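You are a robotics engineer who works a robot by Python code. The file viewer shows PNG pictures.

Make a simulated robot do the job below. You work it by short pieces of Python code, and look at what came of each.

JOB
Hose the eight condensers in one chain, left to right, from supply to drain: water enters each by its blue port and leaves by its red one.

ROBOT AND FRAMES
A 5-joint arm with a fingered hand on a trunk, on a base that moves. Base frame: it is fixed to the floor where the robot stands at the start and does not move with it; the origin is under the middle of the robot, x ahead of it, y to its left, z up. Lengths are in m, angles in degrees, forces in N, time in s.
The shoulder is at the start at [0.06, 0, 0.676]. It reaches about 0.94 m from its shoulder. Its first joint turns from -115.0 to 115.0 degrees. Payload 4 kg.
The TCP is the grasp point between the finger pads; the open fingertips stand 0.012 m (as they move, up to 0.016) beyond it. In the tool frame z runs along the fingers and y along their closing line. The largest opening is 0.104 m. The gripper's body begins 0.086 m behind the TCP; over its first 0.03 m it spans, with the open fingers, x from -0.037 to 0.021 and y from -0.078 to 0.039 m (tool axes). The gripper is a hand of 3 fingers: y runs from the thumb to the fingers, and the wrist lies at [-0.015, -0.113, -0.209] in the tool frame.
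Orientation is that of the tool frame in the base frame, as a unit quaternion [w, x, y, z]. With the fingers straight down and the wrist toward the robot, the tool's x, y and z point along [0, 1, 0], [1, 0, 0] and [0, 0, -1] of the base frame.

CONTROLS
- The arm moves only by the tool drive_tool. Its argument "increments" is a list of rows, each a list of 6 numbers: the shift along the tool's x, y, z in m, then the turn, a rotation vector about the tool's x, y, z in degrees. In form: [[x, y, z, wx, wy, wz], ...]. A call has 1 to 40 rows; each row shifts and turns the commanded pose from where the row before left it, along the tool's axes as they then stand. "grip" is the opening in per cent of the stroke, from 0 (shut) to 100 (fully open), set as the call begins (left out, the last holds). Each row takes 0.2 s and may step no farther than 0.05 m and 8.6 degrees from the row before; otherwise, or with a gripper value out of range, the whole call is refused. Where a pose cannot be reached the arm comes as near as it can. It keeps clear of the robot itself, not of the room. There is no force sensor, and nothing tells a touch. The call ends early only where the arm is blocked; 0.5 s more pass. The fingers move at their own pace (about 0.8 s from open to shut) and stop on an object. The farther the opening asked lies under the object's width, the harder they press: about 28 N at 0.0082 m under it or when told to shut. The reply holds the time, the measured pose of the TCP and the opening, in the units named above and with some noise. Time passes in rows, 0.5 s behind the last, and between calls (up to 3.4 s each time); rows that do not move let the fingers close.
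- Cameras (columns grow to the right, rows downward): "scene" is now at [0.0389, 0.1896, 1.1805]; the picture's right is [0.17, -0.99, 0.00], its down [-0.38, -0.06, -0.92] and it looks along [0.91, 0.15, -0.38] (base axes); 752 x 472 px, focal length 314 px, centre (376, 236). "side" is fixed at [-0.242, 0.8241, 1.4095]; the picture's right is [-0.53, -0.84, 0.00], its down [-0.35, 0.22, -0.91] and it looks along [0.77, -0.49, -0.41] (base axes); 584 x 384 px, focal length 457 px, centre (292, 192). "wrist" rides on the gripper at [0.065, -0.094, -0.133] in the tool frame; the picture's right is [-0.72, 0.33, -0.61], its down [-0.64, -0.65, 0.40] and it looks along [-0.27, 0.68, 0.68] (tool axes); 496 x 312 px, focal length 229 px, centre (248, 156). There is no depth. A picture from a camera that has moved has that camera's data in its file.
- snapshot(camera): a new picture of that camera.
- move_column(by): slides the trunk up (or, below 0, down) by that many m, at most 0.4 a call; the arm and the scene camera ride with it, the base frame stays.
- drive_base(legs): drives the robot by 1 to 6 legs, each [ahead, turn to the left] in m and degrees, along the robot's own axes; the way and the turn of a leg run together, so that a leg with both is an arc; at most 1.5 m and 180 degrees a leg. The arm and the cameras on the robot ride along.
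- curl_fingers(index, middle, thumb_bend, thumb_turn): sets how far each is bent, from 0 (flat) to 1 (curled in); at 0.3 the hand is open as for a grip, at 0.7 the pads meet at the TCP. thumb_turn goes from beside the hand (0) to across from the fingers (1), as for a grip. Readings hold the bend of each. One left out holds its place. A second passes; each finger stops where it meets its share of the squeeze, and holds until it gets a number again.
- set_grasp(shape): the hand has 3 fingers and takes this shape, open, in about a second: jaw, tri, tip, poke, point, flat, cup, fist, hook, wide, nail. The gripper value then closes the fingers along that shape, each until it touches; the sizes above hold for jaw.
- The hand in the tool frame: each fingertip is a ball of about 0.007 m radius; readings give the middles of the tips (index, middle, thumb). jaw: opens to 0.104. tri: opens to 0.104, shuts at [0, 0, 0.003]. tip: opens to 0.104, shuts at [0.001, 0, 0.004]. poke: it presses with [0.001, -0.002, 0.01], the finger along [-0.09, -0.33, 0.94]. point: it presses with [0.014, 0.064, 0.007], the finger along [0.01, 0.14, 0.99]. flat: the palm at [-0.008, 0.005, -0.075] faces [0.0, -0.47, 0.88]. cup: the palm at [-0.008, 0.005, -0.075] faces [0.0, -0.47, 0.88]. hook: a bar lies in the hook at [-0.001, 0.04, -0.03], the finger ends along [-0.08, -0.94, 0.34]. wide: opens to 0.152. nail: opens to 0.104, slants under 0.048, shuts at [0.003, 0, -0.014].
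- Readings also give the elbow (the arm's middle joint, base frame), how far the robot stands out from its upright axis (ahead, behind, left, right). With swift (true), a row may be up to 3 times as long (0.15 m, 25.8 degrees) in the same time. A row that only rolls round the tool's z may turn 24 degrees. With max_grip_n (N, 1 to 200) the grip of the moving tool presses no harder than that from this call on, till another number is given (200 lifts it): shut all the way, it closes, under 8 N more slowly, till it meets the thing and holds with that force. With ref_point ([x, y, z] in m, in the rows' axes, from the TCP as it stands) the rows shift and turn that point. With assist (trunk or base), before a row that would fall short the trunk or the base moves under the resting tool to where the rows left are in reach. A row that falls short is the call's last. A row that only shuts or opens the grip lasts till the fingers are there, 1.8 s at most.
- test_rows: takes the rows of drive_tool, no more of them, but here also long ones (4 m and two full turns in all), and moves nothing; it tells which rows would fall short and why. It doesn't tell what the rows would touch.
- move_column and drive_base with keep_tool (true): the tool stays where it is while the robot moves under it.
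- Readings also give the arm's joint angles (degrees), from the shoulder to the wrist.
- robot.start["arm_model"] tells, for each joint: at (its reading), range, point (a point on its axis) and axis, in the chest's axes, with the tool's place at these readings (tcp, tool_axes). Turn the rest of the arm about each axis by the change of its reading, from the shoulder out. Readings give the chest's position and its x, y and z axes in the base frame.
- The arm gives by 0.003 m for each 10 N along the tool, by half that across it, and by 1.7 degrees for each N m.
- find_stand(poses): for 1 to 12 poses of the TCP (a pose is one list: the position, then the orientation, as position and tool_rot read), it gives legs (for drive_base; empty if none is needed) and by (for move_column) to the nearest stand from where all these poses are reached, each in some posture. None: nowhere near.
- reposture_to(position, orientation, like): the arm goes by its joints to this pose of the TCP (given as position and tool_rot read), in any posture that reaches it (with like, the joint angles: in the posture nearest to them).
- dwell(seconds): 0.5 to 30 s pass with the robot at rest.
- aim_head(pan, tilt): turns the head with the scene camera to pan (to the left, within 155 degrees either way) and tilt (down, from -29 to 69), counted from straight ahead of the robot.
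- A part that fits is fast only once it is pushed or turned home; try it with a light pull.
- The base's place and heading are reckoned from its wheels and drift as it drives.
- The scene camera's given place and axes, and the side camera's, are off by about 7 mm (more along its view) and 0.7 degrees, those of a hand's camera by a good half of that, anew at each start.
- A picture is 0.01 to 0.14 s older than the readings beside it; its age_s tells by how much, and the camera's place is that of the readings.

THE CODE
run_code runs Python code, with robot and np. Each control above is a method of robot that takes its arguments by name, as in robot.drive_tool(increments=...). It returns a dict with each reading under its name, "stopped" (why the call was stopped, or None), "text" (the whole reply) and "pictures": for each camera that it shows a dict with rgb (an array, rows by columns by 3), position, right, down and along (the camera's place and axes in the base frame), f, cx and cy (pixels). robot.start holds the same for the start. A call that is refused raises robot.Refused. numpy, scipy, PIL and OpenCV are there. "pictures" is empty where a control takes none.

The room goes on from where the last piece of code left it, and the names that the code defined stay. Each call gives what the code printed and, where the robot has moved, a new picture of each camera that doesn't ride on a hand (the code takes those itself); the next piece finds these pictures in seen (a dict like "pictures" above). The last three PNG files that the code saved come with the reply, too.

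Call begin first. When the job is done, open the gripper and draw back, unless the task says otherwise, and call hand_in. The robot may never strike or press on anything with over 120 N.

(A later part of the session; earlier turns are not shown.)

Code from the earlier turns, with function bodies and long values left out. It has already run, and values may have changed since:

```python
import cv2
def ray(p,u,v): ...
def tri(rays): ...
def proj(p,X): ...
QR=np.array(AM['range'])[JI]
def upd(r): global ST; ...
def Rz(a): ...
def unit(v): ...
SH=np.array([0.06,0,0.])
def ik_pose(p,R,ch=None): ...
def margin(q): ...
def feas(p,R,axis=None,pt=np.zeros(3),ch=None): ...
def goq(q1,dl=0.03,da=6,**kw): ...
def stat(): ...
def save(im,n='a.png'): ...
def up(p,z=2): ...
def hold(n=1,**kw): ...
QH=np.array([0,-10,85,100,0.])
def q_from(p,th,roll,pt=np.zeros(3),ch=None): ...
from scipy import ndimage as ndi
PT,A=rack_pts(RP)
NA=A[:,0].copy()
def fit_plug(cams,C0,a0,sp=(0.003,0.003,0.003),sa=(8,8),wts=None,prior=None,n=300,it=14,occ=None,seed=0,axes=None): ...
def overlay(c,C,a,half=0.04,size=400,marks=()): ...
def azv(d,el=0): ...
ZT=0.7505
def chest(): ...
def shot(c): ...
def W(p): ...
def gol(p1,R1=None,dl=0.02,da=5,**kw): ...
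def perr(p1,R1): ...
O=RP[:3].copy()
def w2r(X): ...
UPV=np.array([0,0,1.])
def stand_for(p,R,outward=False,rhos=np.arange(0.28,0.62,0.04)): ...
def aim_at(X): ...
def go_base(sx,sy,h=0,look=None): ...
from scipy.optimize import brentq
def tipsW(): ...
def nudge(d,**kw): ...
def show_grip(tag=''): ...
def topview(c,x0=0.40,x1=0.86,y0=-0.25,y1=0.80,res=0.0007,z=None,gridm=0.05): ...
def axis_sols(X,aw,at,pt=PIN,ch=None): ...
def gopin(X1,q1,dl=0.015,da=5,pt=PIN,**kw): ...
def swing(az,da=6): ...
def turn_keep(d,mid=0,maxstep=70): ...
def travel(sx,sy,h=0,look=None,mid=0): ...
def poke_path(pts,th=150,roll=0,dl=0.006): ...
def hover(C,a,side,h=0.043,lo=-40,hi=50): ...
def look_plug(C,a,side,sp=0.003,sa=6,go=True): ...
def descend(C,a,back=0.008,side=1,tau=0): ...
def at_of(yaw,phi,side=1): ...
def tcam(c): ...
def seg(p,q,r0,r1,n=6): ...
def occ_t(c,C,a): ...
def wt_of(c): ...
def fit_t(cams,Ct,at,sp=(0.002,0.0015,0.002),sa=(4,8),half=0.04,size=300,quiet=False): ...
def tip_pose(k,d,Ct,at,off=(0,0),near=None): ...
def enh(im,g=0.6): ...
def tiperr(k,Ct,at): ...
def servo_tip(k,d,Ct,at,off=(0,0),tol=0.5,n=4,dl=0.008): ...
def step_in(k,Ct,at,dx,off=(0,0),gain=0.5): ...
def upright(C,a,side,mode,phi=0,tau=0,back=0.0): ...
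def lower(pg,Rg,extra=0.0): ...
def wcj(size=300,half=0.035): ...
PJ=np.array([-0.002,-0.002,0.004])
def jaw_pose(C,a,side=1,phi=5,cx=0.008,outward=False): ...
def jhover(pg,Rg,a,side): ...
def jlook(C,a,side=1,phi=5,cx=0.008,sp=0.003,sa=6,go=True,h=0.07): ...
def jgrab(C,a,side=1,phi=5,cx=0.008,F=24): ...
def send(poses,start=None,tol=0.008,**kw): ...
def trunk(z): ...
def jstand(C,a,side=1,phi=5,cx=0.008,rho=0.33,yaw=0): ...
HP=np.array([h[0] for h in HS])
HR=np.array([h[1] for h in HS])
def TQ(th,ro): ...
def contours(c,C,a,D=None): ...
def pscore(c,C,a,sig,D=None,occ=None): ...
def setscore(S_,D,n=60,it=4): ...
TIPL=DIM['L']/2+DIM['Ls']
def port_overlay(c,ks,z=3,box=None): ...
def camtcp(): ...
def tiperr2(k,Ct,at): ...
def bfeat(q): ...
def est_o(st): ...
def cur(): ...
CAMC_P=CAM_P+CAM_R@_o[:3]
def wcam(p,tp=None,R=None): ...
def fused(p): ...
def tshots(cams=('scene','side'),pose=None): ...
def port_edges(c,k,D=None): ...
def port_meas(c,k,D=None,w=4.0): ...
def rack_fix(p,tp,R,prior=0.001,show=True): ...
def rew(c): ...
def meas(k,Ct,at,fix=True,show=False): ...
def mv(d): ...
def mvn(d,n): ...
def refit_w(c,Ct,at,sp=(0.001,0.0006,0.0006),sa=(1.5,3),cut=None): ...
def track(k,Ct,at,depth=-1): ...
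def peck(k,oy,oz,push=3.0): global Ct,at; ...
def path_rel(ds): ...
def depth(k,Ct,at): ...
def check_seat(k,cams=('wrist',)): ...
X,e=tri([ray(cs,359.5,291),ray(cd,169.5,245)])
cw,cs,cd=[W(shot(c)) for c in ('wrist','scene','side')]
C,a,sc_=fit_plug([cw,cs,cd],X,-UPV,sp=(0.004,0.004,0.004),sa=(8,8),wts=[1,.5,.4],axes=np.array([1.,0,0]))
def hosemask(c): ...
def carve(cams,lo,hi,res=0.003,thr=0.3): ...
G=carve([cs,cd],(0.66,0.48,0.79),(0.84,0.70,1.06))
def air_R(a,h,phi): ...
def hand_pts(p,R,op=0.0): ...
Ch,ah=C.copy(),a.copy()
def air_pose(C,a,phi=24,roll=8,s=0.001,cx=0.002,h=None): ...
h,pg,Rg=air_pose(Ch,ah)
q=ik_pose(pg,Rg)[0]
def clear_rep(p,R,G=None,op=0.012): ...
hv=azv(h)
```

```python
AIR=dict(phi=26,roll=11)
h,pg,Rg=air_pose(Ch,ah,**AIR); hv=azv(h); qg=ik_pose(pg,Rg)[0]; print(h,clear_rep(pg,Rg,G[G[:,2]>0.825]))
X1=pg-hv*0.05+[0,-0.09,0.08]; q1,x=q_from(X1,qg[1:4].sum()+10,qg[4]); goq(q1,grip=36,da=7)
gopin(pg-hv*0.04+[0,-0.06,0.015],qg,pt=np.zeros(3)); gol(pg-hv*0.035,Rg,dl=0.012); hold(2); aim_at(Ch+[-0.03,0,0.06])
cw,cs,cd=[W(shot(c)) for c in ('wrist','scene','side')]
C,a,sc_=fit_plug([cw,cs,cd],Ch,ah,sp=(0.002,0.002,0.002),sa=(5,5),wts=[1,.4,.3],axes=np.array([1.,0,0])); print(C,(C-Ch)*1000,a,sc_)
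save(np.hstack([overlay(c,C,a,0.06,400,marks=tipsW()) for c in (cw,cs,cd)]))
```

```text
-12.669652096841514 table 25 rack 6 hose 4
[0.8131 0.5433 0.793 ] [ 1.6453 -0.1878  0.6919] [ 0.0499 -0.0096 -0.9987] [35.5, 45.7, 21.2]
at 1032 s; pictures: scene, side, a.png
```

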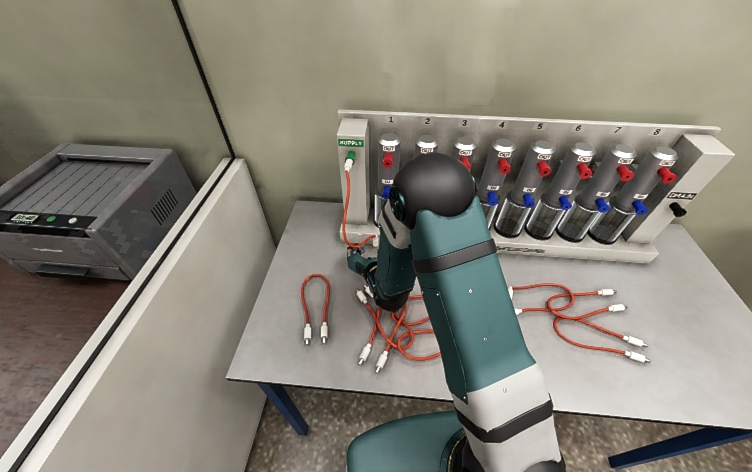

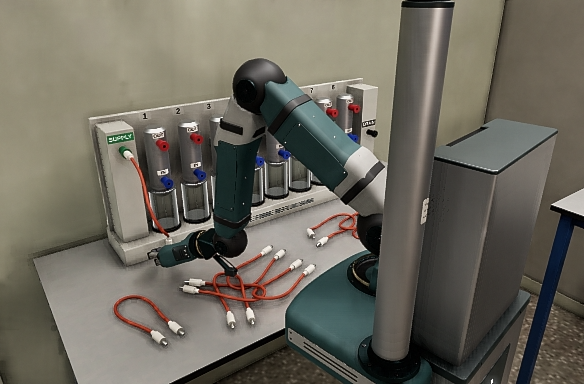

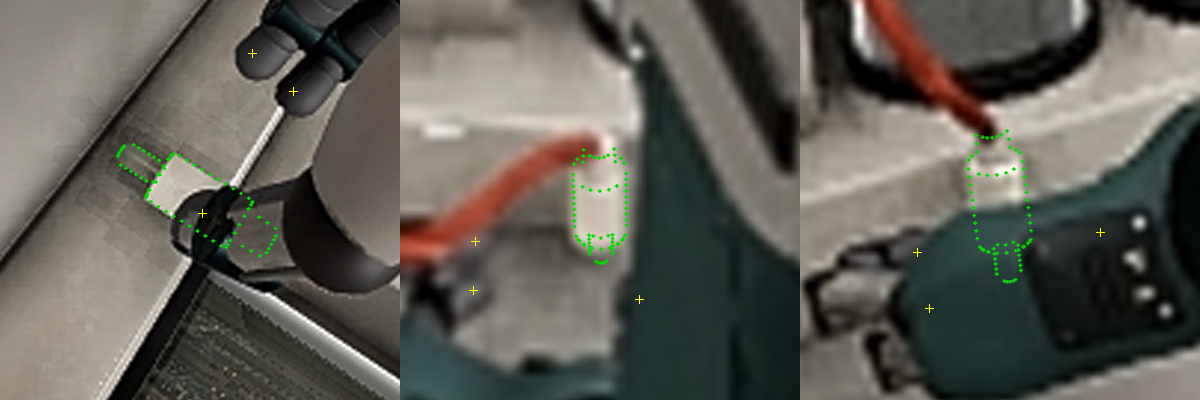

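```python
Ch,ah=(C+Ch)/2,unit(a+ah)
h,pg,Rg=air_pose(Ch,ah,**AIR); hv=azv(h)
gol(pg-hv*0.015,Rg,dl=0.007,grip=28); gol(pg,Rg,dl=0.005); print(perr(pg,Rg))
p=shot('wrist'); tp,R=fused(p); ims=[overlay(wcam(p,tp,R),Ch,ah,0.035,300,marks=tipsW())]
hold(1,grip=0,max_grip_n=24); hold(3); show_grip('shut'); ims.append(wcj())
gol(pg-hv*0.03+[0,0,0.02],Rg,dl=0.008); hold(4); show_grip('out'); ims.append(wcj())
upd(robot.dwell(seconds=3)); show_grip('3s'); ims.append(wcj())
save(np.hstack([enh(i,0.8) for i in ims]))
```

```text
(array([ 0.8985, -0.0674, -0.6369]), array([-0.0797,  0.1361, -0.0335]))
shut gap 0.0054 [[4.9, -2.0, 0.0], [-11.6, 16.4, 6.4], [-2.7, -7.9, 1.1]] [0.73, 0.62, 0.68, 1.0]
out gap 0.0038 [[5.0, -0.8, 0.8], [-11.0, 13.9, 5.2], [-3.4, -8.6, 2.4]] [0.73, 0.64, 0.68, 1.0]
3s gap 0.0037 [[5.0, -0.8, 0.8], [-11.2, 13.9, 6.5], [-3.4, -8.6, 2.4]] [0.73, 0.64, 0.68, 1.0]
at 1041 s; pictures: scene, side, a.png
```

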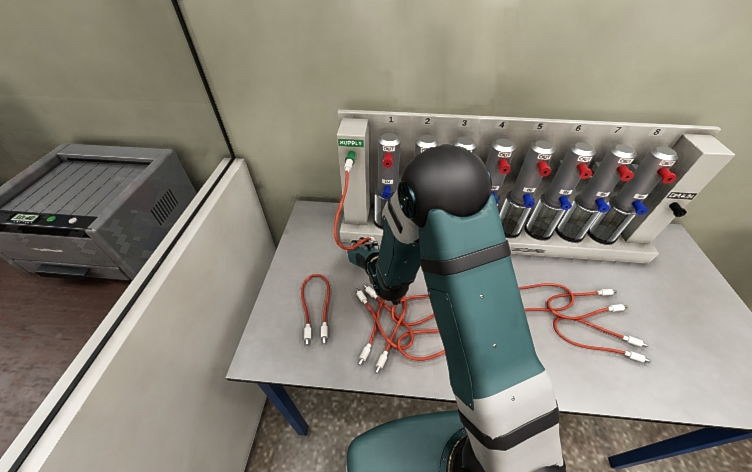

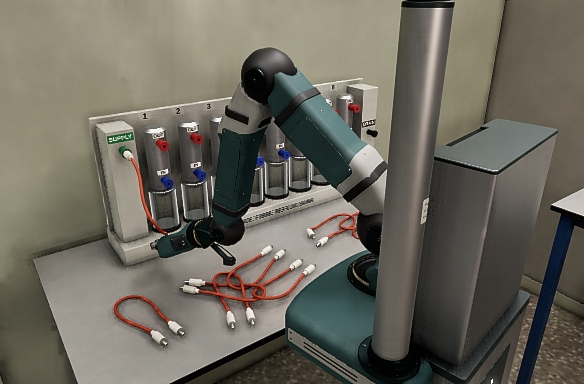

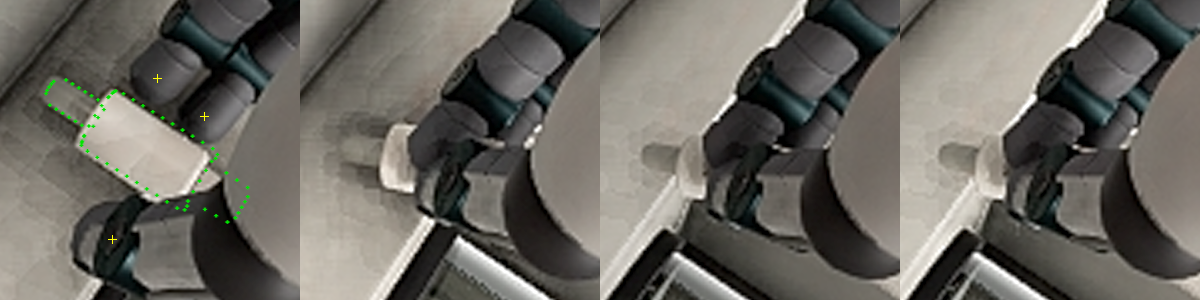

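```python
gopin([0.75,0.53,0.88],TQ(125,-65),pt=PJ,dl=0.01,da=4); show_grip()
gopin([0.73,0.53,0.93],TQ(150,-20),pt=PJ,dl=0.01,da=4); hold(2); show_grip(); aim_at([0.76,0.53,0.93])
v=tshots(); Ct,at,ims=fit_t(v,np.array([0.0,0.0,0.008]),at_of(-5,55),sp=(0.004,0.003,0.003),sa=(10,12),size=400,half=0.04)
save(np.vstack([np.hstack([enh(i,0.8) for i in ims]),np.hstack([enh(overlay(c,Ct,None,0.08,400),0.8) for c in v])]))
```

```text
gap 0.0026 [[5.8, -0.4, 2.4], [-11.9, 12.2, 4.8], [-2.3, -8.4, 1.6]] [0.72, 0.65, 0.69, 1.0]
 gap 0.0023 [[6.4, 0.3, 1.1], [-11.5, 12.6, 6.1], [-3.0, -9.3, 2.4]] [0.72, 0.64, 0.69, 1.0]
in hand C [-6.3  0.4 13.2] yaw,phi [ 2.2 48.8] tip [12.2  1.4 34.3] [20.3, 18.9, 24.8]
at 1050 s; pictures: scene, side, a.png
```

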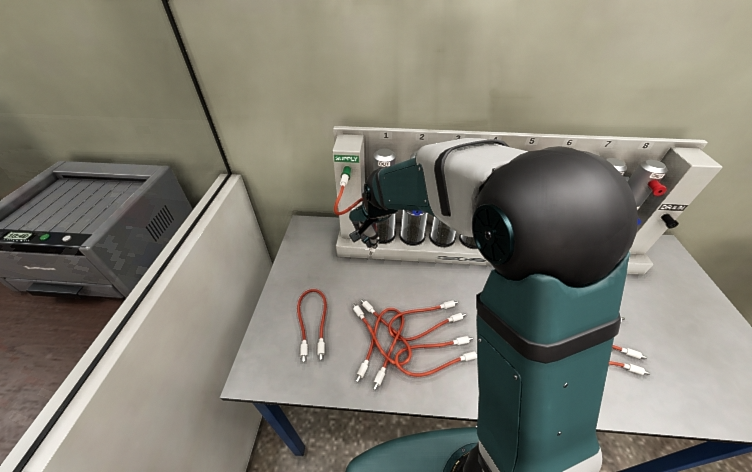

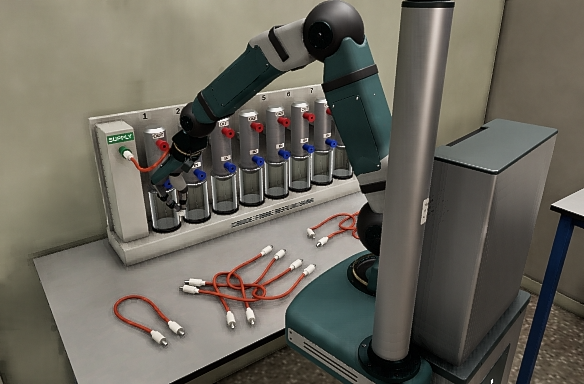

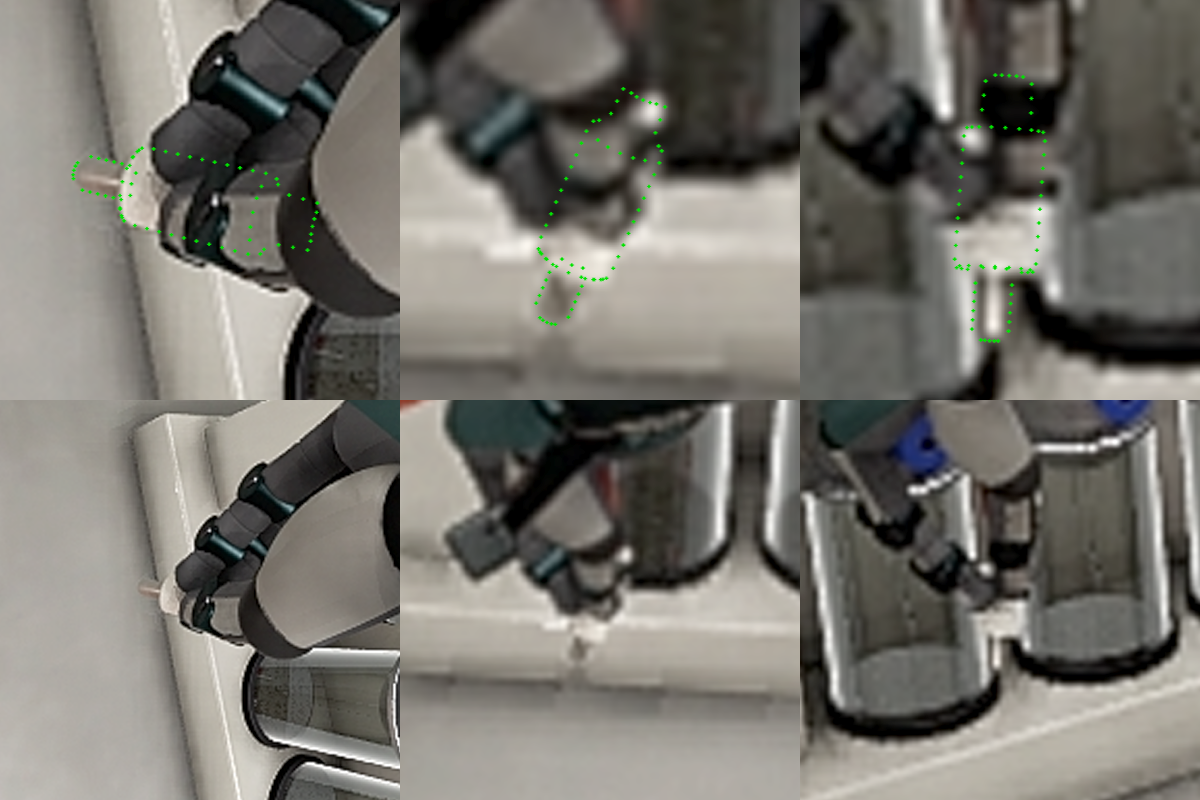

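```python
import inspect
stat()
print(Ct, at)
cs=tshots()
print(type(cs), [ (k if isinstance(k,str) else None) for k in cs])
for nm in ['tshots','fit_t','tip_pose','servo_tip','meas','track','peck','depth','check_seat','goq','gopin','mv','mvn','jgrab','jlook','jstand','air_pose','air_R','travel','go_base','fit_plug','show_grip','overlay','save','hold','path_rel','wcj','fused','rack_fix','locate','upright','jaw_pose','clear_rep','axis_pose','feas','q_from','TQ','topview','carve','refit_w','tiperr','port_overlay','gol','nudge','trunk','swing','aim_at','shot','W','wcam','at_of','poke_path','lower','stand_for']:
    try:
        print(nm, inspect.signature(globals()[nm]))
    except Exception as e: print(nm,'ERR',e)
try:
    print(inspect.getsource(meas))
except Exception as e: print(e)
```

```text
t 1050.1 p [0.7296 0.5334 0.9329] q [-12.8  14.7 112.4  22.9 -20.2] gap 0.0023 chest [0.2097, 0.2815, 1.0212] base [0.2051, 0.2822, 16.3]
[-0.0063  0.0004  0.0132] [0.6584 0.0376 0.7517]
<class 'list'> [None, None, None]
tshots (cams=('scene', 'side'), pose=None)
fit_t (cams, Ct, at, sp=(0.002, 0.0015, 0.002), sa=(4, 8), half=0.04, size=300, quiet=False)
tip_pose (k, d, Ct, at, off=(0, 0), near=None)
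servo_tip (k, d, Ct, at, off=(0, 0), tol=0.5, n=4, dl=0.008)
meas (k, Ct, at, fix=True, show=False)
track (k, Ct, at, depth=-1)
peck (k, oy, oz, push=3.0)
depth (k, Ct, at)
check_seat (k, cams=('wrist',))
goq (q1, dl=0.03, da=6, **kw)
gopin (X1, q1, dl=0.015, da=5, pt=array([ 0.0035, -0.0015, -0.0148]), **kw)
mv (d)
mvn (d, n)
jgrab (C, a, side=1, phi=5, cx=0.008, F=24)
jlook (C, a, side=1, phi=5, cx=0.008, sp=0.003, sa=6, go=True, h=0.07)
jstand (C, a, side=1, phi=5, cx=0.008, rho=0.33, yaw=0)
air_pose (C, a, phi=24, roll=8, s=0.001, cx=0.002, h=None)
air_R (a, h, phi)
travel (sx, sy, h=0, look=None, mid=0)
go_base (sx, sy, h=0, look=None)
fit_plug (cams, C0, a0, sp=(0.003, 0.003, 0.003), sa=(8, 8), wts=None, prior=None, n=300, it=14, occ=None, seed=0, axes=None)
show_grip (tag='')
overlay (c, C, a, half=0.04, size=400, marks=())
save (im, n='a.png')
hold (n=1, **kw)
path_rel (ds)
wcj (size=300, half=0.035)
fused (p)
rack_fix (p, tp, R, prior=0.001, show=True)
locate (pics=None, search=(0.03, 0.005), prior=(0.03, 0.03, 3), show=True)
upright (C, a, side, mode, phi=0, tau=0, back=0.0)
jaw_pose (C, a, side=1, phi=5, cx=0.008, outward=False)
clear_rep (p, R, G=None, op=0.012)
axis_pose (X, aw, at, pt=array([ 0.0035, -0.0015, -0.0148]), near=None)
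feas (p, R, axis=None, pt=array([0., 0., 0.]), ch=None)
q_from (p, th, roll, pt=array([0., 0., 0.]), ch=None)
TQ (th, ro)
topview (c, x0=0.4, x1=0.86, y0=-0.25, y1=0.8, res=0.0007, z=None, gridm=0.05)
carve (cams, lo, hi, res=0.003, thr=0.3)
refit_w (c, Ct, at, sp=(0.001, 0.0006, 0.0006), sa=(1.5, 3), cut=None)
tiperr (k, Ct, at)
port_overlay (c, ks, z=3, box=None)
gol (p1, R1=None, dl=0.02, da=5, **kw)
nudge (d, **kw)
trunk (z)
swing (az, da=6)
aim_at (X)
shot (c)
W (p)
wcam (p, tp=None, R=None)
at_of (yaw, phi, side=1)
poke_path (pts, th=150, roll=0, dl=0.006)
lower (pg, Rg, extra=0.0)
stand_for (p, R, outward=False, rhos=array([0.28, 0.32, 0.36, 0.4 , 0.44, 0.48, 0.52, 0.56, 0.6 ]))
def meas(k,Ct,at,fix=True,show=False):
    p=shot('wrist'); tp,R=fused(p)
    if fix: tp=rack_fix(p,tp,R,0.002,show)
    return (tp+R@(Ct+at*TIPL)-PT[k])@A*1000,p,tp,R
at 1050 s; pictures: none, as the robot has not moved
```

```python
Ct2,at2,ims=fit_t(cs,Ct,at)
show_grip()
save(np.hstack(ims),'a.png')
save(cs[0]['rgb'],'b.png')
save(cs[2]['rgb'],'c.png')
for d in (0.05,0.02,0,-0.014):
    o=tip_pose('B1',d,Ct2,at2); print(d,None if o is None else (o[0],o[2],o[3],clear_rep(o[0],o[1])))
```

```text
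in hand C [-6.4  0.5 13.3] yaw,phi [ 1.9 48.6] tip [12.2  1.4 34.3] [21.4, 19.1, 25.1]
 gap 0.0023 [[6.3, -0.6, 1.6], [-11.5, 12.6, 6.1], [-3.0, -9.3, 2.4]] [0.72, 0.64, 0.69, 1.0]
0.05 (array([0.754 , 0.5021, 0.9571]), array([ -8.0501,   6.7948, 132.2842,   0.0331, 147.0638]), 14.715763188823018, 'table 161 rack 68')
0.02 (array([0.7839, 0.504 , 0.9573]), array([ -6.9466,  10.7271, 126.7428,   1.9574, 145.6077]), 20.25720272698102, 'table 162 rack 38')
0 (array([0.8039, 0.5052, 0.9575]), array([ -6.2783,  13.3273, 122.9447,   3.3348, 144.729 ]), 24.055279174197864, 'table 163 rack 18')
-0.014 (array([0.8179, 0.5061, 0.9575]), array([ -5.839 ,  15.1446, 120.2302,   4.3454, 144.1526]), 26.769791339446698, 'table 163 rack 4')
at 1050 s; pictures: a.png, b.png, c.png
```

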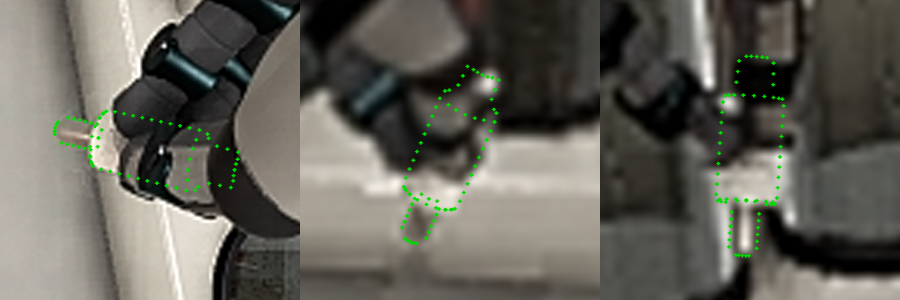

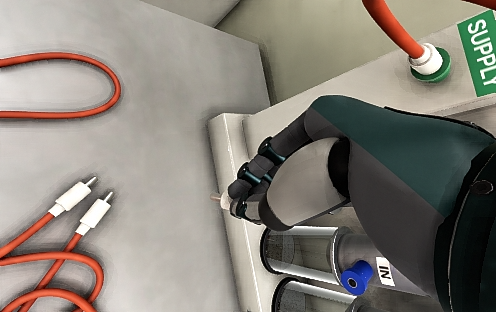

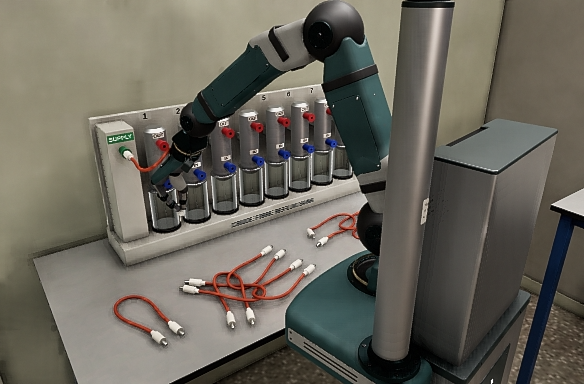

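```python
Ct,at=Ct2,at2
print(QR)
for o in axis_sols(PT['B1']-NA*0.0,NA,at,Ct+at*TIPL):
    print(o[0],o[2],o[3],clear_rep(o[0],o[1]),'cam',(o[0]+o[1]@CAMC_P-PT['B1'])@A*1000,'toolz',o[1][:,2]@A,'tooly',o[1][:,1]@A)
tp,R=cur()
save(np.hstack([overlay(W(shot('scene')),tp+[0.02,0.03,0.05],None,0.16,600),overlay(W(shot('side')),tp+[0.02,0.03,0.05],None,0.16,600)]),'a.png')
```

```text
[[-112.  112.]
 [ -18.  155.]
 [   2.  147.]
 [-115.  115.]
 [-172.  172.]]
[0.8028 0.5232 0.9387] [ -12.2576   66.1399  107.5151 -131.3249  -87.2979] -16.32493795996325 table -24 rack 18 cam [ -96.0597  -16.463  -181.5033] toolz [ 0.7498 -0.3335  0.5714] tooly [0.034  0.8819 0.4702]
[0.8039 0.5052 0.9575] [ -6.2783  13.3273 122.9447   3.3348 144.729 ] 24.055279174197864 table 163 rack 18 cam [-96.0597 -87.1267 160.0731] toolz [ 0.7498  0.5947 -0.2899] tooly [ 0.034  -0.4722 -0.8808]
at 1050 s; pictures: a.png
```

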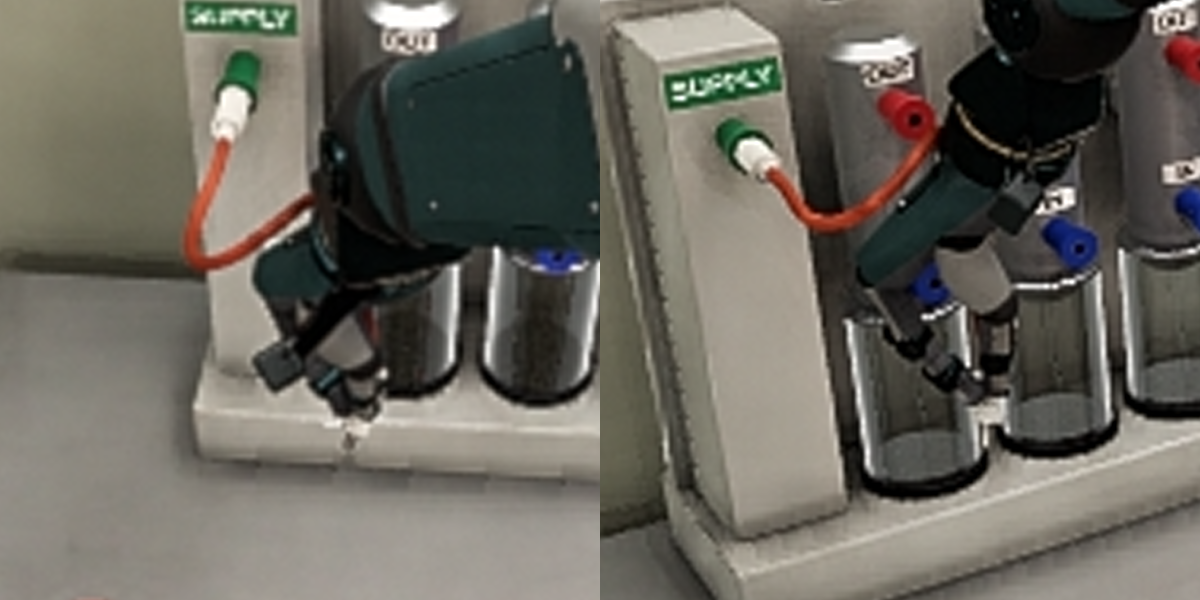

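```python
print(cur()[1].T@A, chest()[0]+chest()[1]@SH)
X1=PT['S']-NA*0.13+UPV*0.13-A[:,1]*0.02
for th in (150,160,170):
  for ro in (-20,60,145):
    print(th,ro,q_from(X1,th,ro,PJ))
gopin(PT['S']-NA*0.13+UPV*0.02-A[:,1]*0.04,TQ(155,-20),pt=PJ,dl=0.012); show_grip()
gopin(X1,TQ(160,0),pt=PJ,dl=0.012); show_grip()
def two(X=None,half=0.16,size=600):
    X=cur()[0] if X is None else X
    return np.hstack([overlay(W(shot('scene')),X,None,half,size),overlay(W(shot('side')),X,None,half,size)])
save(two(),'a.png')
```

```text
[[-0.6508  0.7394 -0.1728]
 [ 0.7593  0.634  -0.1466]
 [ 0.0012 -0.2266 -0.974 ]] [0.2751 0.2982 1.0212]
150 -20 (array([-19.5167,   7.032 ,  80.335 ,  62.6331, -20.    ]), np.float64(-0.11933612772393465))
150 60 (array([-14.8569,   1.4179,  89.6075,  58.9746,  60.    ]), np.float64(-0.15276602244422866))
150 145 (array([-18.055 ,  -5.5659, 100.9497,  54.6162, 145.    ]), np.float64(-0.19847856985117246))
160 -20 (array([-19.5167,  14.9974,  68.271 ,  76.7316, -20.    ]), np.float64(-0.08153493410051138))
160 60 (array([-14.8569,   8.4511,  78.6373,  72.9115,  60.    ]), np.float64(-0.11361922279477443))
160 145 (array([-18.055 ,   0.4609,  90.7245,  68.8146, 145.    ]), np.float64(-0.15703813072146144))
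170 -20 (array([-19.5167,  24.1972,  54.4684,  91.3343, -20.    ]), np.float64(-0.04667333752938385))
170 60 (array([-14.8569,  16.4495,  66.6121,  86.9384,  60.    ]), np.float64(-0.07686193825407062))
170 145 (array([-18.055 ,   7.4839,  79.6806,  82.8354, 145.    ]), np.float64(-0.11711746239520127))
 gap 0.003 [[5.2, -0.7, 0.8], [-11.3, 12.8, 5.1], [-2.7, -7.6, 1.4]] [0.73, 0.64, 0.69, 1.0]
 gap 0.0 [[5.9, -5.8, 0.1], [-10.3, 8.6, 4.1], [-2.4, 3.7, -1.0]] [0.74, 0.7, 0.75, 1.0]
at 1056 s; pictures: scene, side, a.png
```

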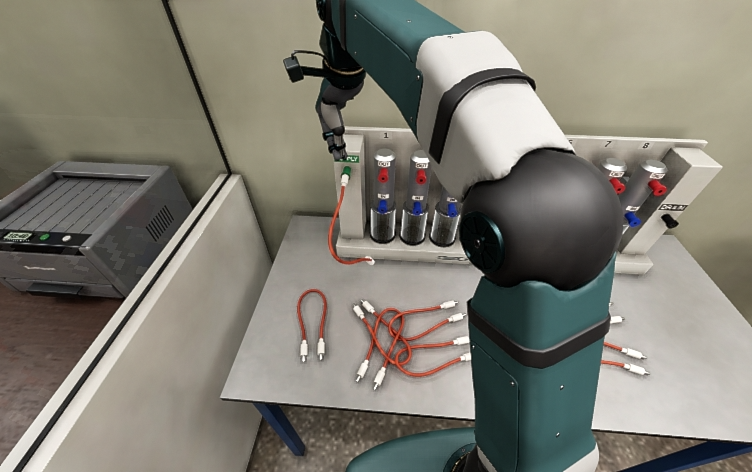

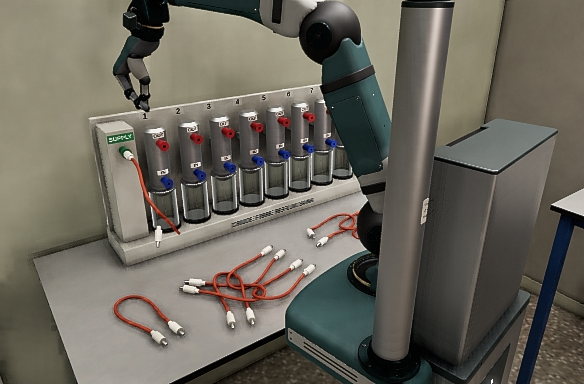

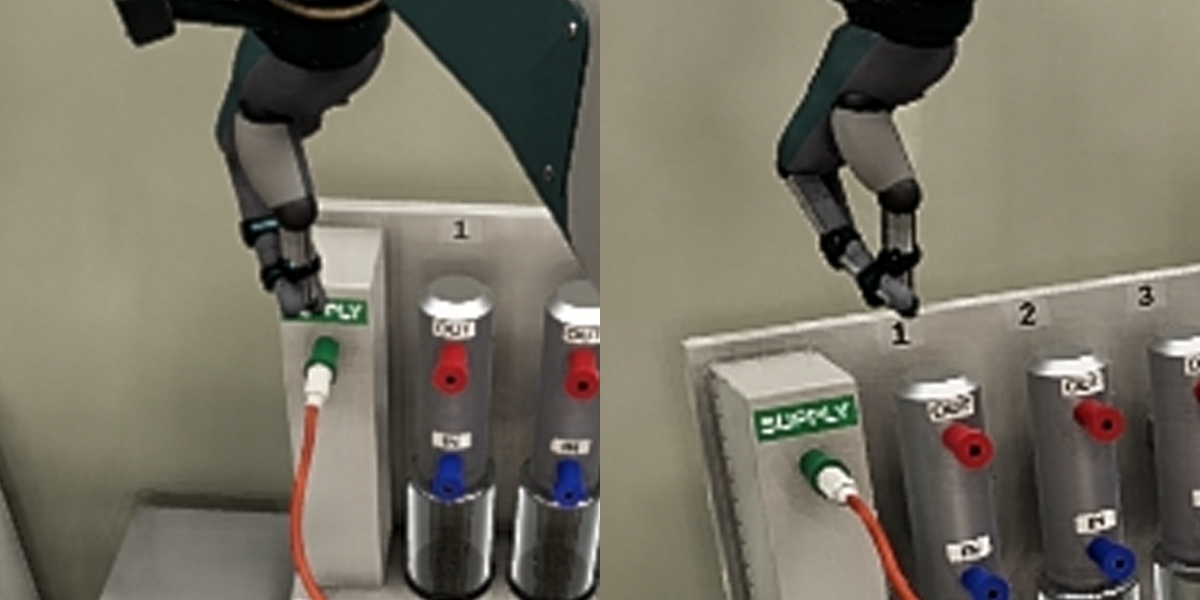

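```python
hold(1,grip=30)
gopin([0.70,0.52,0.90],TQ(150,0),pt=PJ,dl=0.025); hold(3)
X=np.array([0.79,0.55,0.80])
cw=W(shot('wrist'))
save(np.hstack([two(X,0.1,500)]),'a.png'); save(up(cw['rgb'],2) if False else cv2.resize(cw['rgb'],None,fx=2,fy=2,interpolation=cv2.INTER_CUBIC),'b.png')
```

```text
at 1063 s; pictures: scene, side, a.png, b.png
```

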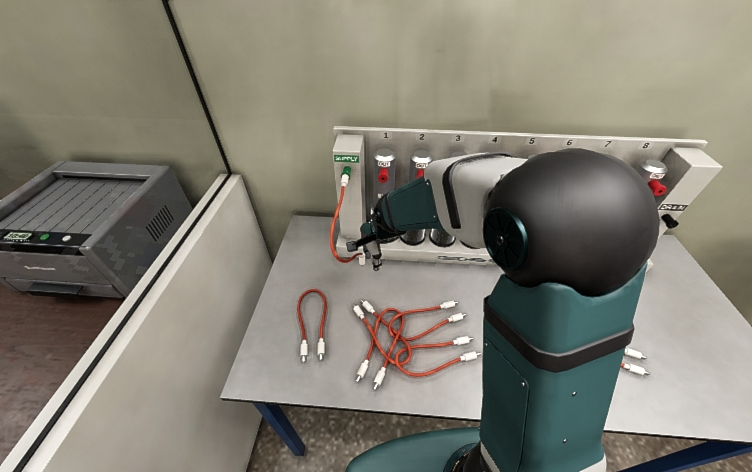

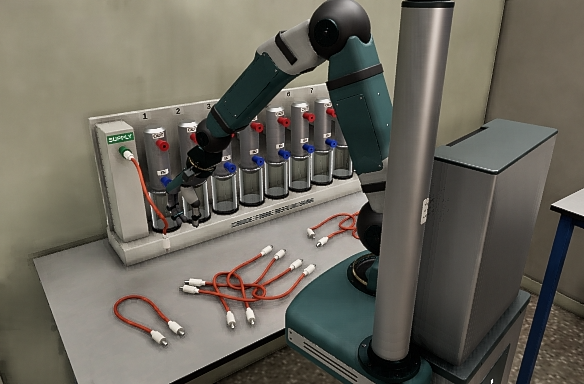

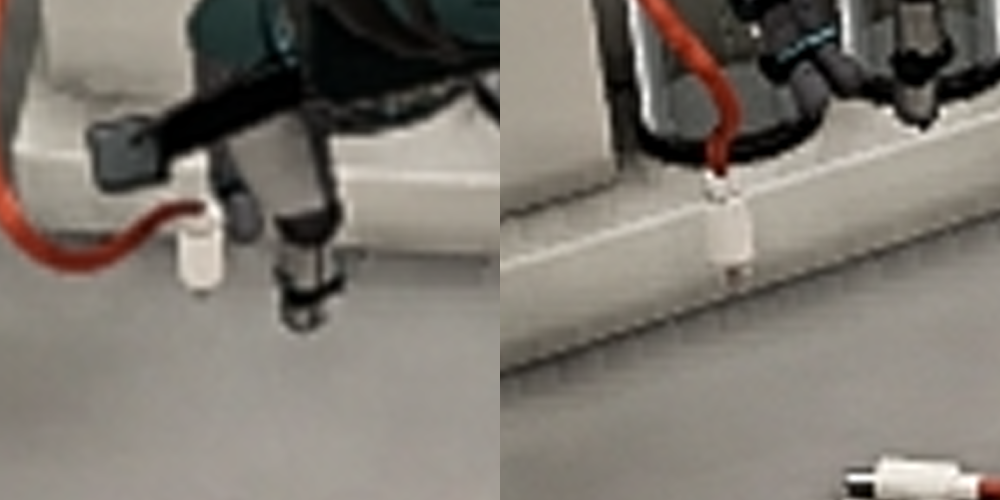

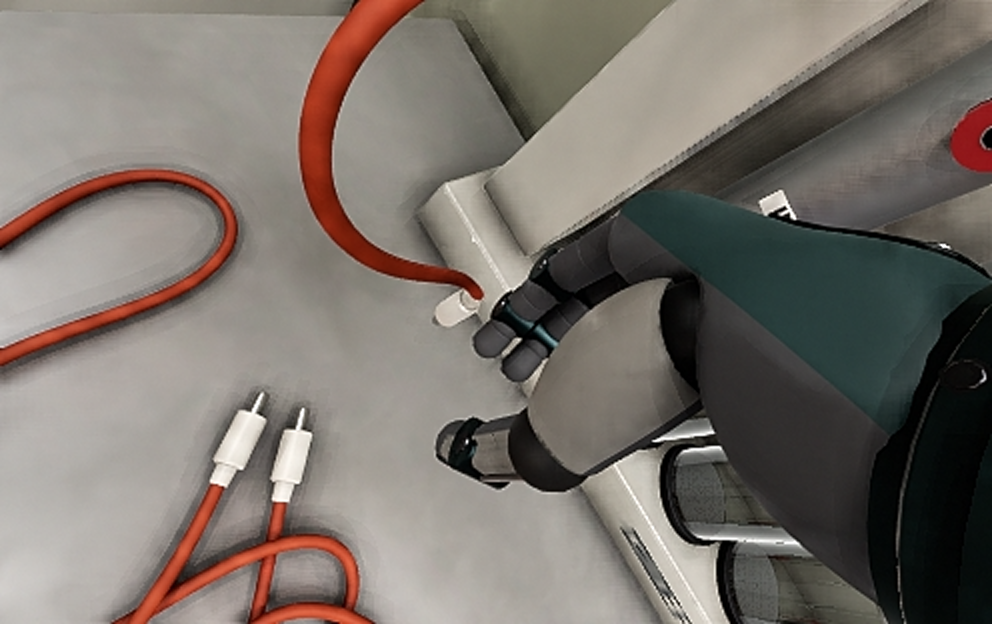

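```python
print(HP.shape,HP[48:],HR[48:],CAMC_P)
upd(robot.dwell(seconds=8))
cams=[W(shot('wrist')),W(shot('side')),W(shot('scene'))]
X=np.array([0.80,0.55,0.795])
save(np.hstack([overlay(c,X,None,0.05,400,marks=[X]) for c in cams]),'a.png')
```

```text
(74, 3) [[ 0.002  -0.029  -0.05  ]
 [ 0.0016 -0.0302 -0.06  ]
 [ 0.0012 -0.0314 -0.07  ]
 [ 0.0008 -0.0326 -0.08  ]
 [ 0.0004 -0.0338 -0.09  ]
 [ 0.     -0.035  -0.1   ]
 [-0.005   0.018  -0.085 ]
 [-0.0064  0.0024 -0.096 ]
 [-0.0078 -0.0132 -0.107 ]
 [-0.0092 -0.0288 -0.118 ]
 [-0.0106 -0.0444 -0.129 ]
 [-0.012  -0.06   -0.14  ]
 [-0.015  -0.065  -0.145 ]
 [-0.015  -0.0746 -0.1578]
 [-0.015  -0.0842 -0.1706]
 [-0.015  -0.0938 -0.1834]
 [-0.015  -0.1034 -0.1962]
 [-0.015  -0.113  -0.209 ]
 [ 0.07   -0.103  -0.14  ]
 [ 0.07   -0.106  -0.15  ]
 [ 0.06   -0.1    -0.14  ]
 [ 0.05   -0.094  -0.141 ]
 [ 0.04   -0.088  -0.142 ]
 [ 0.03   -0.082  -0.143 ]
 [ 0.02   -0.076  -0.144 ]
 [ 0.01   -0.07   -0.145 ]] [0.014  0.0154 0.0168 0.0182 0.0196 0.021  0.022  0.0236 0.0252 0.0268 0.0284 0.03   0.037  0.0396 0.0422 0.0448 0.0474 0.05   0.018  0.018  0.006  0.006
 0.006  0.006  0.006  0.006 ] [ 0.0653 -0.1017 -0.1359]
at 1071 s; pictures: scene, side, a.png
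```

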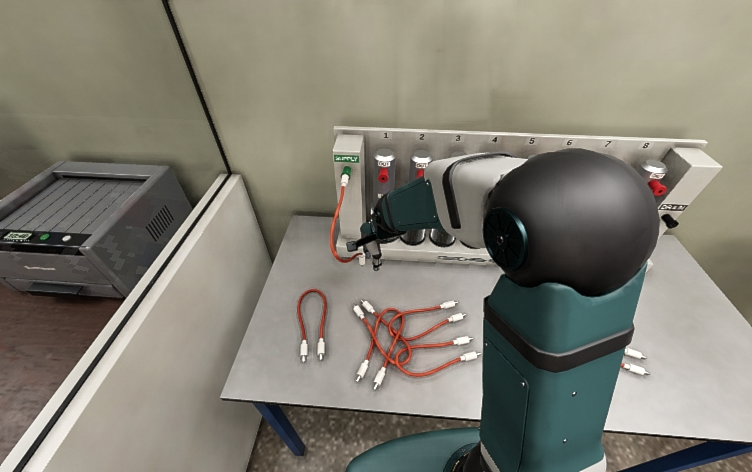

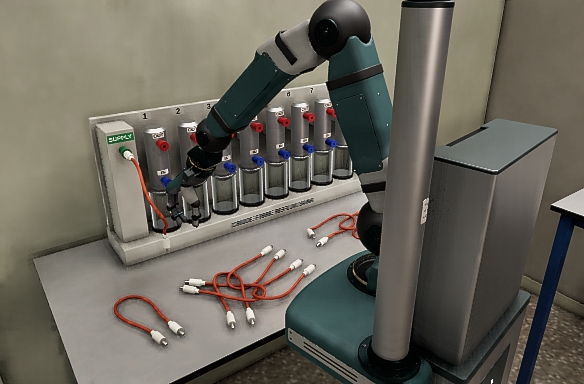

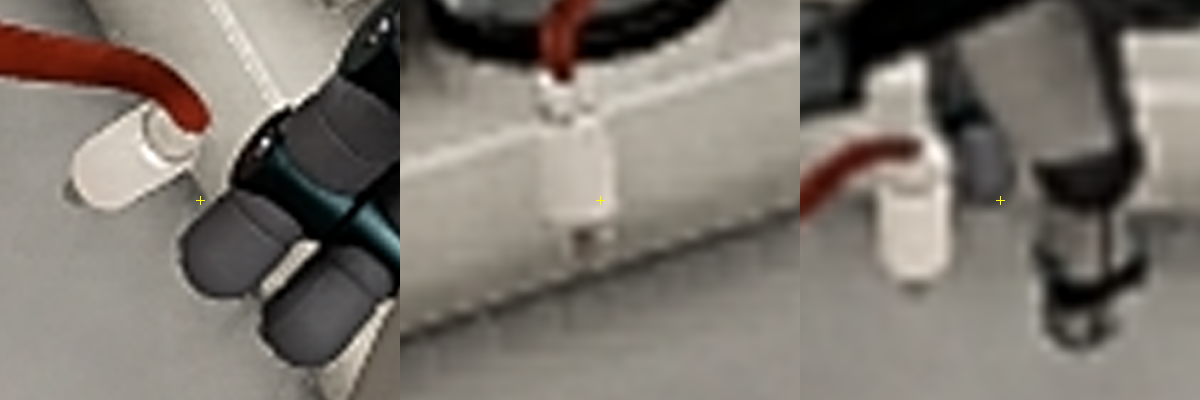

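```python
def px_of(c,X,half,size,uv):
    uv0=proj(c,X); z=(X-c['position'])@c['along']; k=size/(2*half*c['f']/z); return uv0+(np.array(uv,float)-size/2)/k
Xc,rs=tri([ray(c,px_of(c,X,0.05,400,uv)) for c,uv in zip(cams,[(128,160),(178,172),(112,232)])]); print(Xc,rs)
C,a,sc_=fit_plug(cams,Xc,np.array([0,0,-1.]),sp=(0.003,0.003,0.003),sa=(6,6),wts=[1,0.5,0.6],axes=np.array([1.,0,0])); print(C,a,sc_,'before rack',-(C-O)@NA)
save(np.hstack([overlay(c,C,a,0.05,400) for c in cams]),'a.png')
G=carve(cams,[0.68,0.5,0.76],[0.86,0.68,1.06]); print(len(G))
for phi in (10,15,20,25):
  for ro in (0,10,20):
    h,p,R=air_pose(C,a,phi,ro,0.005,0.006); Hh=hand_pts(p,R,0.012)
    print(phi,ro,'h %.0f'%h,ik_pose(p,R)[0].round(0),clear_rep(p,R,G),'cam',Hh[66].round(3),'wrist',Hh[65].round(3))
save(topview(cams[2],0.45,0.86,0.25,0.8),'b.png')
```

```text
Traceback (most recent call last):
  File "code112", line 3, in <module>
    Xc,rs=tri([ray(c,px_of(c,X,0.05,400,uv)) for c,uv in zip(cams,[(128,160),(178,172),(112,232)])]); print(Xc,rs)
               ~~~^^^^^^^^^^^^^^^^^^^^^^^^^^
TypeError: ray() missing 1 required positional argument: 'v'
at 1071 s; pictures: none, as the robot has not moved
```

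```python
Xc,rs=tri([ray(c,*px_of(c,X,0.05,400,uv)) for c,uv in zip(cams,[(128,160),(178,172),(112,232)])]); print(Xc,rs)
C,a,sc_=fit_plug(cams,Xc,np.array([0,0,-1.]),sp=(0.003,0.003,0.003),sa=(6,6),wts=[1,0.5,0.6],axes=np.array([1.,0,0])); print(C,a,sc_,'before rack',-(C-O)@NA)
save(np.hstack([overlay(c,C,a,0.05,400) for c in cams]),'a.png')
G=carve(cams,[0.68,0.5,0.76],[0.86,0.68,1.06]); print(len(G))
for phi in (10,15,20,25):
  for ro in (0,10,20):
    h,p,R=air_pose(C,a,phi,ro,0.005,0.006); Hh=hand_pts(p,R,0.012)
    print(phi,ro,'h %.0f'%h,ik_pose(p,R)[0].round(0),clear_rep(p,R,G),'cam',Hh[66].round(3),'wrist',Hh[65].round(3))
save(topview(cams[2],0.45,0.86,0.25,0.8),'b.png')
```

```text
[0.7614 0.5644 0.8268] [0.0011, 0.0002, 0.0012]
[0.7631 0.5642 0.8286] [ 0.0308  0.0079 -0.9995] [47.9, 22.1, 42.9] before rack 0.07101244167506637
1152
10 0 h -5 [-18.  46. 132. -82. -85.] table 16 rack 60 hose 21 cam [0.601 0.475 0.784] wrist [0.544 0.469 0.878]
10 10 h -5 [-18.  42. 133. -73. -92.] table 34 rack 61 hose 25 cam [0.603 0.464 0.803] wrist [0.547 0.473 0.897]
10 20 h -4 [ -18.   39.  133.  -64. -101.] table 55 rack 62 hose 28 cam [0.607 0.454 0.823] wrist [0.552 0.477 0.916]
15 0 h -6 [-18.  42. 133. -75. -81.] table 29 rack 59 hose 17 cam [0.596 0.477 0.797] wrist [0.548 0.471 0.896]
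15 10 h -6 [-18.  39. 133. -66. -89.] table 47 rack 60 hose 20 cam [0.599 0.467 0.816] wrist [0.552 0.475 0.915]
15 20 h -5 [-18.  36. 133. -57. -97.] table 62 rack 61 hose 21 cam [0.604 0.457 0.836] wrist [0.558 0.48  0.933]
20 0 h -6 [-18.  39. 133. -68. -78.] table 42 rack 58 hose 10 cam [0.593 0.48  0.811] wrist [0.553 0.473 0.913]
20 10 h -7 [-18.  36. 133. -59. -86.] table 60 rack 59 hose 12 cam [0.596 0.47  0.829] wrist [0.558 0.479 0.932]
20 20 h -7 [-18.  34. 132. -49. -94.] table 63 rack 60 hose 13 cam [0.602 0.462 0.848] wrist [0.565 0.485 0.949]
25 0 h -8 [-18.  37. 133. -61. -75.] table 56 rack 57 hose 3 cam [0.59  0.483 0.824] wrist [0.559 0.476 0.93 ]
25 10 h -8 [-18.  34. 132. -52. -82.] table 66 rack 58 hose 4 cam [0.594 0.474 0.842] wrist [0.565 0.482 0.947]
25 20 h -9 [-18.  32. 131. -42. -90.] table 63 rack 59 hose 4 cam [0.601 0.466 0.86 ] wrist [0.573 0.489 0.964]
at 1071 s; pictures: a.png, b.png
```

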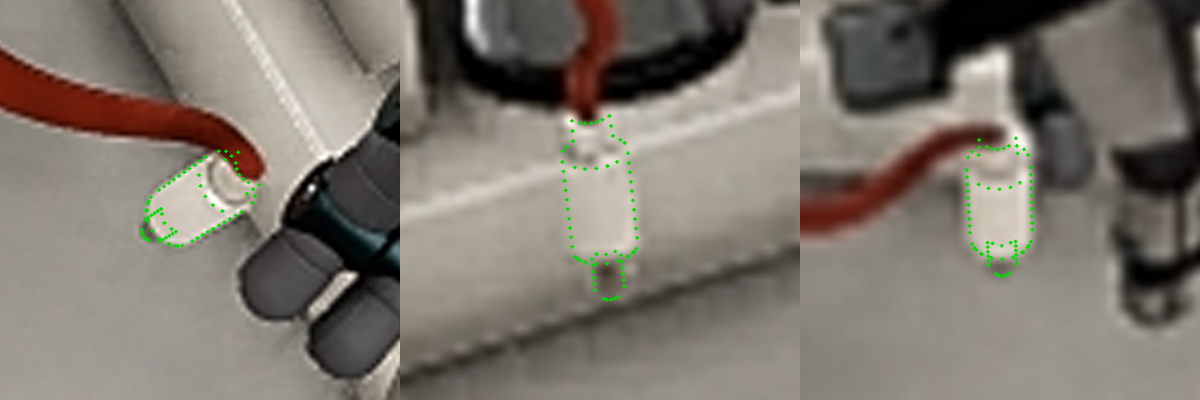

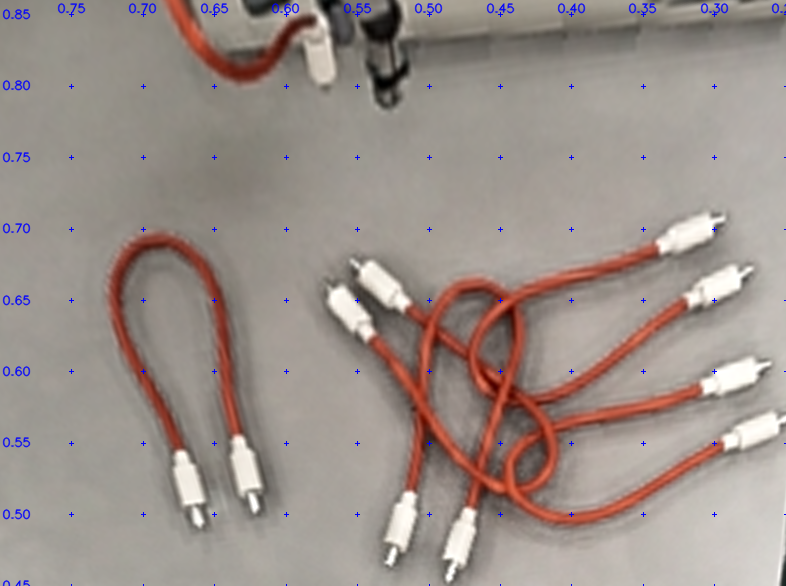

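```python
h,pg,Rg=air_pose(C,a,8,15,-0.001,0.007); qg=ik_pose(pg,Rg)[0]; print(h,qg,clear_rep(pg,Rg,G))
hv=azv(h)
pp,Rp=feas(pg-hv*0.04+[0,0,0.005],Rg); qp=ik_pose(pp,Rp)[0]; print(qp,clear_rep(pp,Rp,G))
gopin(pp+Rp@PJ+[0,-0.02,0.05],qp,pt=PJ,dl=0.015,da=7)
gol(pp,Rp,dl=0.012); hold(2)
cams=[W(shot('wrist')),W(shot('side')),W(shot('scene'))]
C1,a1,sc_=fit_plug(cams,C,a,sp=(0.002,0.002,0.002),sa=(4,4),wts=[1,0.4,0.5],axes=np.array([1.,0,0])); print(C1,a1,sc_)
save(np.hstack([overlay(c,C1,a1,0.06,400,marks=tipsW()) for c in cams]),'a.png')
```

```text
-4.575003157695176 [-18.0736  41.7146 132.1425 -70.2022 -97.7807] table 41 rack 55 hose 26
[-20.9498  39.4198 138.2503 -73.91   -97.1007] table 46 rack 96 hose 23
[0.7664 0.5612 0.8305] [ 0.0886  0.0844 -0.9925] [15.6, 11.9, 5.9]
at 1078 s; pictures: scene, side, a.png
```

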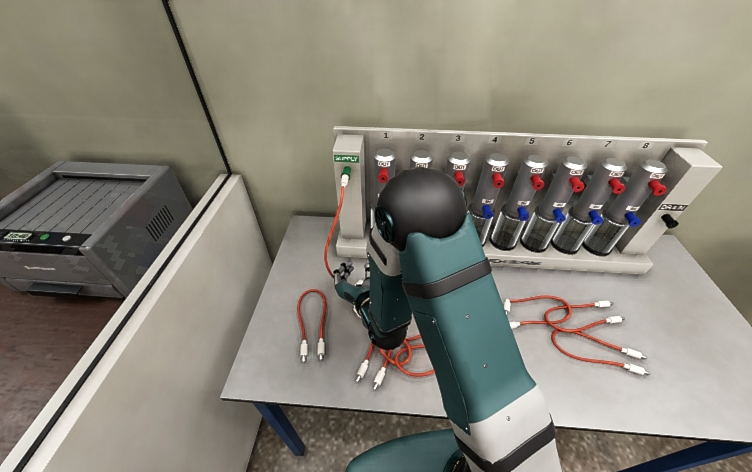

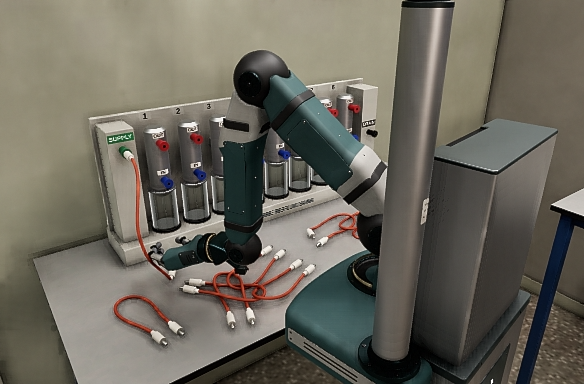

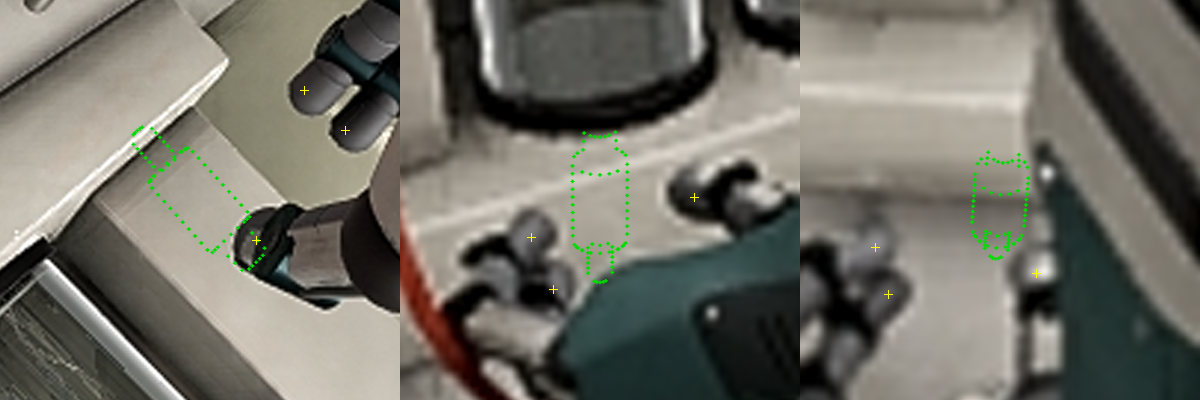

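```python
X=np.array([0.72,0.59,0.81])
save(np.hstack([overlay(c,X,None,0.12,600) for c in cams[1:]]),'a.png'); save(cv2.resize(cams[0]['rgb'],None,fx=2,fy=2,interpolation=cv2.INTER_CUBIC),'b.png'); stat(); show_grip()
```

```text
t 1077.2 p [0.725  0.5672 0.8403] q [-20.6  39.3 138.1 -73.4 -97. ] gap 0.031 chest [0.2097, 0.2814, 1.0212] base [0.2051, 0.2822, 16.3]
 gap 0.031 [[6.5, 23.1, 3.6], [-11.1, 22.3, 4.4], [0.7, -23.8, 3.3]] [0.58, 0.58, 0.58, 1.0]
at 1078 s; pictures: a.png, b.png
```

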